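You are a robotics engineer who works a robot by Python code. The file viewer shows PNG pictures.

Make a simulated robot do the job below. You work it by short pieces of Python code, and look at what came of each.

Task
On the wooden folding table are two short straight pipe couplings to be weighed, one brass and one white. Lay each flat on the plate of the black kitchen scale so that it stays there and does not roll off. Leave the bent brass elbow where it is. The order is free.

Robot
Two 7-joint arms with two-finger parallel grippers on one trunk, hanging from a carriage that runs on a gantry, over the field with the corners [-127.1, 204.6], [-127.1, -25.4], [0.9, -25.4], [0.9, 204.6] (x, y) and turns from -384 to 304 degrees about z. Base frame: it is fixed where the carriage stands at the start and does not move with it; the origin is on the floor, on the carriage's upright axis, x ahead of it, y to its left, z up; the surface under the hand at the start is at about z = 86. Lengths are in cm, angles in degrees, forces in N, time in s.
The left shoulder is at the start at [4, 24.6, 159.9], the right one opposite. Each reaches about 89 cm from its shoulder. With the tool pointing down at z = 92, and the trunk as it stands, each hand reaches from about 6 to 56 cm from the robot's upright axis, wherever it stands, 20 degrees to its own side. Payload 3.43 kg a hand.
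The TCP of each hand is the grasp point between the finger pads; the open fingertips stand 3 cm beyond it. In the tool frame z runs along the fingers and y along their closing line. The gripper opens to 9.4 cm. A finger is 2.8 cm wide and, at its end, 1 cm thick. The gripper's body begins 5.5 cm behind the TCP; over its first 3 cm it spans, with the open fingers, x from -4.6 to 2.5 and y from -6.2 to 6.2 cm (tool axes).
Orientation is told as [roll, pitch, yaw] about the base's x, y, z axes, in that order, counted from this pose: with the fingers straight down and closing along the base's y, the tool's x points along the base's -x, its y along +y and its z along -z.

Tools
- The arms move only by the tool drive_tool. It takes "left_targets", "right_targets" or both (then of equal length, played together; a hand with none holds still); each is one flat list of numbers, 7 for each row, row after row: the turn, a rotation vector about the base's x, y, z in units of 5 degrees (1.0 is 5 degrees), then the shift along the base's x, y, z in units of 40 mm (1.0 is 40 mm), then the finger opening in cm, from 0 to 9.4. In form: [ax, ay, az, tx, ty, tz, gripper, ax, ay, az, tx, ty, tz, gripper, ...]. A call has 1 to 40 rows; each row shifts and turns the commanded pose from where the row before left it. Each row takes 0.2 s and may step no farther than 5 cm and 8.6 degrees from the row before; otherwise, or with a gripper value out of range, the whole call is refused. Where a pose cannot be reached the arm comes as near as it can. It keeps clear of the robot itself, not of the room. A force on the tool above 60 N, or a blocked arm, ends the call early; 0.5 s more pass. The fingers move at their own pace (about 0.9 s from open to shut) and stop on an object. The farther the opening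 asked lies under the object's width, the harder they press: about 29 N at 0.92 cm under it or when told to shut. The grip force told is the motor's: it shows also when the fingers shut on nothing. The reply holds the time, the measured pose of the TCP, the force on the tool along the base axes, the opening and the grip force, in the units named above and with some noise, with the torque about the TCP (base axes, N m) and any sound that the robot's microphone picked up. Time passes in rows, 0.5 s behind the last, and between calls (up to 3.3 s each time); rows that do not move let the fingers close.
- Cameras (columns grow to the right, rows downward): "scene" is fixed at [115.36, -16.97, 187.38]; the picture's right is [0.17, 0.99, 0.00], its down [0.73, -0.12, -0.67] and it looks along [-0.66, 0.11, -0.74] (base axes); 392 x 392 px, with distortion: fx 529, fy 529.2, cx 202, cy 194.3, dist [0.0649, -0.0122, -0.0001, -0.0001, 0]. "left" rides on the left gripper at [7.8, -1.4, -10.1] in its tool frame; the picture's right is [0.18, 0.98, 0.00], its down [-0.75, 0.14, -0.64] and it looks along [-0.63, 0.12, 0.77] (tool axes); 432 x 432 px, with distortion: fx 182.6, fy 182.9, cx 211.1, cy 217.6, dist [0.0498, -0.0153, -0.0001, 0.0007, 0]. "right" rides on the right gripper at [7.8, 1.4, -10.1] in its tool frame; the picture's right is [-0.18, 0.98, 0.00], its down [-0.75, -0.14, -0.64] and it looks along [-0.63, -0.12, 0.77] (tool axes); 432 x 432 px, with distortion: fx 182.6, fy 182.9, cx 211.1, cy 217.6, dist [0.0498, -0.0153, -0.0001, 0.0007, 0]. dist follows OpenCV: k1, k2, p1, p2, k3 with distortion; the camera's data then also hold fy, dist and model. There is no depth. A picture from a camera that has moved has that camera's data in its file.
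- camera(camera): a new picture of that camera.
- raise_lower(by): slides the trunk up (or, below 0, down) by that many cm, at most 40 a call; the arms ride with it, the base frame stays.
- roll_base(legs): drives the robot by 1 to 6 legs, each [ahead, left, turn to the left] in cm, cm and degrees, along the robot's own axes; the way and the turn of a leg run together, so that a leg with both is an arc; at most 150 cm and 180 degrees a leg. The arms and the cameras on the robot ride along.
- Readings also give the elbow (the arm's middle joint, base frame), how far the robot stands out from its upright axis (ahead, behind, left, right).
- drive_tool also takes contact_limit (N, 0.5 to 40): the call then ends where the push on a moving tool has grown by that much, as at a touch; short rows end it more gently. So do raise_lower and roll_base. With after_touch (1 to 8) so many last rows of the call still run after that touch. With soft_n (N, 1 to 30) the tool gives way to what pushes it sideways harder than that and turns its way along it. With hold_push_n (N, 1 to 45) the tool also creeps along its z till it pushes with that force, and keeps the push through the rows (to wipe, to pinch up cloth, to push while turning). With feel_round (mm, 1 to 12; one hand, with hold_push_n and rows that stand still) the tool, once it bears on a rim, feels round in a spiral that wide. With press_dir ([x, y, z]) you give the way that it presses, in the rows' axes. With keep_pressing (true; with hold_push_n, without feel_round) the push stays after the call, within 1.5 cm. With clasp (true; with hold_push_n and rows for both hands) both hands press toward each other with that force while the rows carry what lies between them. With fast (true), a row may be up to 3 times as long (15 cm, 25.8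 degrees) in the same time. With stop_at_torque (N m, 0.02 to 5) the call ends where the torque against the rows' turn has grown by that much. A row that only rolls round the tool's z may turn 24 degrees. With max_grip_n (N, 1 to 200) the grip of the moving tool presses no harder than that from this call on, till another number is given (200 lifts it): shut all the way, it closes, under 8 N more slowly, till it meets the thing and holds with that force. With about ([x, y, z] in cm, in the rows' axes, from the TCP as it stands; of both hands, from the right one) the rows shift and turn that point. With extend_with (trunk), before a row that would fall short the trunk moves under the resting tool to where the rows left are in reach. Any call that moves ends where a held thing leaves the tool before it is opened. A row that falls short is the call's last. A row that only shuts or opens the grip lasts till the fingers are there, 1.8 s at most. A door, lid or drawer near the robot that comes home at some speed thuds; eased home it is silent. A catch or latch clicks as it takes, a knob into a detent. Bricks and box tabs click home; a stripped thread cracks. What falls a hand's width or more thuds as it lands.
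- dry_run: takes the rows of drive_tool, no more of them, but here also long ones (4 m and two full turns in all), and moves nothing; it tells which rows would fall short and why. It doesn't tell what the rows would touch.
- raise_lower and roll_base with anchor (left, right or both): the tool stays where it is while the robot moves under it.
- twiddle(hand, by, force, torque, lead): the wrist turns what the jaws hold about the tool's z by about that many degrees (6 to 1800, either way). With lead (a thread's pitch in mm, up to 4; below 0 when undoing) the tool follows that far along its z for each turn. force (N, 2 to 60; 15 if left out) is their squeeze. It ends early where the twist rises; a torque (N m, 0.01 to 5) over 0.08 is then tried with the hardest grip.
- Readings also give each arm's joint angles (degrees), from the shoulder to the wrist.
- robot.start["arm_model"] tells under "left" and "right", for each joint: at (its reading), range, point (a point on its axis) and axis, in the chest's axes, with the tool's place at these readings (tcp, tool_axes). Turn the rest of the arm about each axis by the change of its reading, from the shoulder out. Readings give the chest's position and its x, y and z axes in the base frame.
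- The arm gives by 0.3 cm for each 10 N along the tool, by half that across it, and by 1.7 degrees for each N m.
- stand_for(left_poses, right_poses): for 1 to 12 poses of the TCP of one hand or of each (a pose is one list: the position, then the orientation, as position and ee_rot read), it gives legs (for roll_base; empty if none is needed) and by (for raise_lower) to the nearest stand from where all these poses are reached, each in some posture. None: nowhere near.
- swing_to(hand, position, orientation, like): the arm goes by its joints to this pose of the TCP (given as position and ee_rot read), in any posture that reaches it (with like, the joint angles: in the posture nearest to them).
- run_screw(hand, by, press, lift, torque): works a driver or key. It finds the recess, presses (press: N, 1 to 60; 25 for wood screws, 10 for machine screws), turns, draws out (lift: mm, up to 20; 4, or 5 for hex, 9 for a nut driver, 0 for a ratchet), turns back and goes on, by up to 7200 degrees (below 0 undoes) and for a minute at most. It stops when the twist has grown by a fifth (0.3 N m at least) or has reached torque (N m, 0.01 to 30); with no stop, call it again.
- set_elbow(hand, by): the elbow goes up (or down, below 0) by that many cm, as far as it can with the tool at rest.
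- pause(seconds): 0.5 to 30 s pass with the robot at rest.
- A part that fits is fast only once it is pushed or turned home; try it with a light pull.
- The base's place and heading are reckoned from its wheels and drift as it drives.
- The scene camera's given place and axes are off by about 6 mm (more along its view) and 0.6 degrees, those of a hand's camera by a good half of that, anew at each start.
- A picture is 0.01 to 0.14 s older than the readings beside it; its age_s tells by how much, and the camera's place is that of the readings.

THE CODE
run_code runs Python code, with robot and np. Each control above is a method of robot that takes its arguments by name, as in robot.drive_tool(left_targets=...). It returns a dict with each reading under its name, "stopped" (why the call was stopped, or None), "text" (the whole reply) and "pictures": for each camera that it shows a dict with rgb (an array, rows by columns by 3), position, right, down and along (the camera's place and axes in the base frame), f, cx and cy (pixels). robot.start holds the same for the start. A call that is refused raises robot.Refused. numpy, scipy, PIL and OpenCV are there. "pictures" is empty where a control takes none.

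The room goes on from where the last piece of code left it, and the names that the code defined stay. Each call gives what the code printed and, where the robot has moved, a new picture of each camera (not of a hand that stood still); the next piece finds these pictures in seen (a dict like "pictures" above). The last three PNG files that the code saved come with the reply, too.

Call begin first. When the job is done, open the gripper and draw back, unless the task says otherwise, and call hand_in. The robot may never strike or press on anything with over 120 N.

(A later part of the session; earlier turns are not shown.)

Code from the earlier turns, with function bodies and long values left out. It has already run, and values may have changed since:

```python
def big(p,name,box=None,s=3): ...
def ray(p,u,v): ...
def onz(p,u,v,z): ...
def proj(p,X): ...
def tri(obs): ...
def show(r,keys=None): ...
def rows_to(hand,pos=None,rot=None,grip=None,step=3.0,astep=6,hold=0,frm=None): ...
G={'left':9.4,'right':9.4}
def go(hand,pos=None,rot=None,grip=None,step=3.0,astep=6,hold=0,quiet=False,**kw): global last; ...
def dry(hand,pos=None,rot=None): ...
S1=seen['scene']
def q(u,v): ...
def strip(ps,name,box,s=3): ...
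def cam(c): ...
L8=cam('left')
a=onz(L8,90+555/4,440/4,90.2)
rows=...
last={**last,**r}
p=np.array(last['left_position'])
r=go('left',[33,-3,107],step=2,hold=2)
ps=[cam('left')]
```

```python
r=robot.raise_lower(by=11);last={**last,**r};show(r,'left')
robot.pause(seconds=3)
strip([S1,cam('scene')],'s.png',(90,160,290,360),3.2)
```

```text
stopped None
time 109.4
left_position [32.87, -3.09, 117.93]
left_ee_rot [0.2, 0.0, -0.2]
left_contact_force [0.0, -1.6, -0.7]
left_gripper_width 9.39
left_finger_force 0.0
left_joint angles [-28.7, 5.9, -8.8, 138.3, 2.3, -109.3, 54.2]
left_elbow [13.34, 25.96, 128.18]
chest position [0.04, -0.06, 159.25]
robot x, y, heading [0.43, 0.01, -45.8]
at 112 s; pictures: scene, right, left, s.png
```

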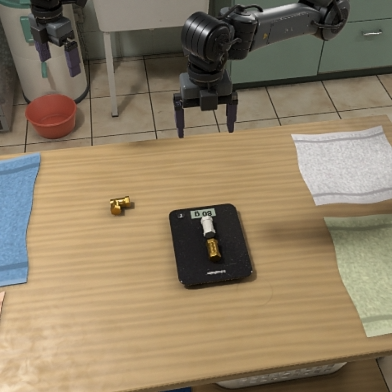

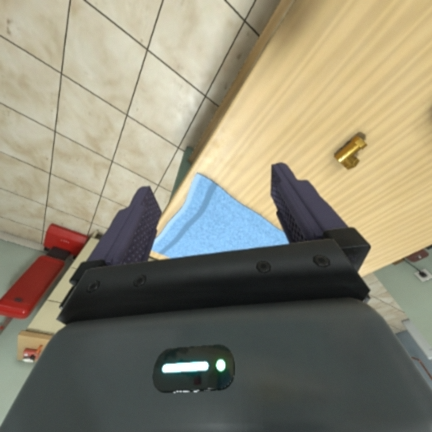

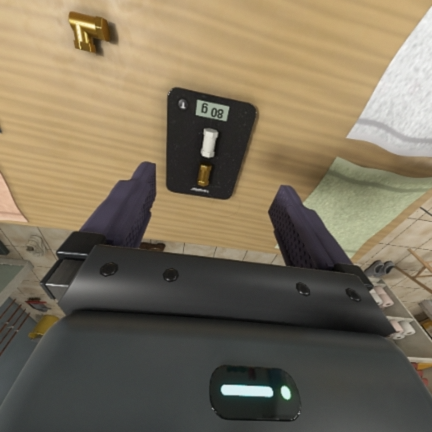

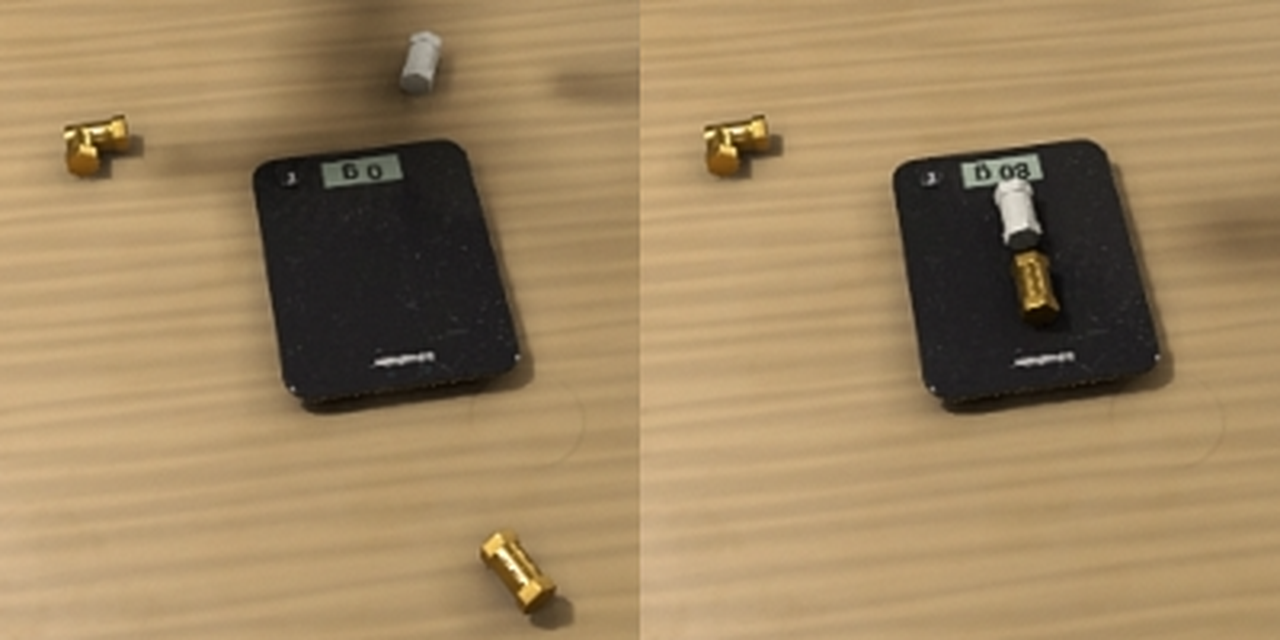

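Request:
hand_in()

```text
Handed in.
```

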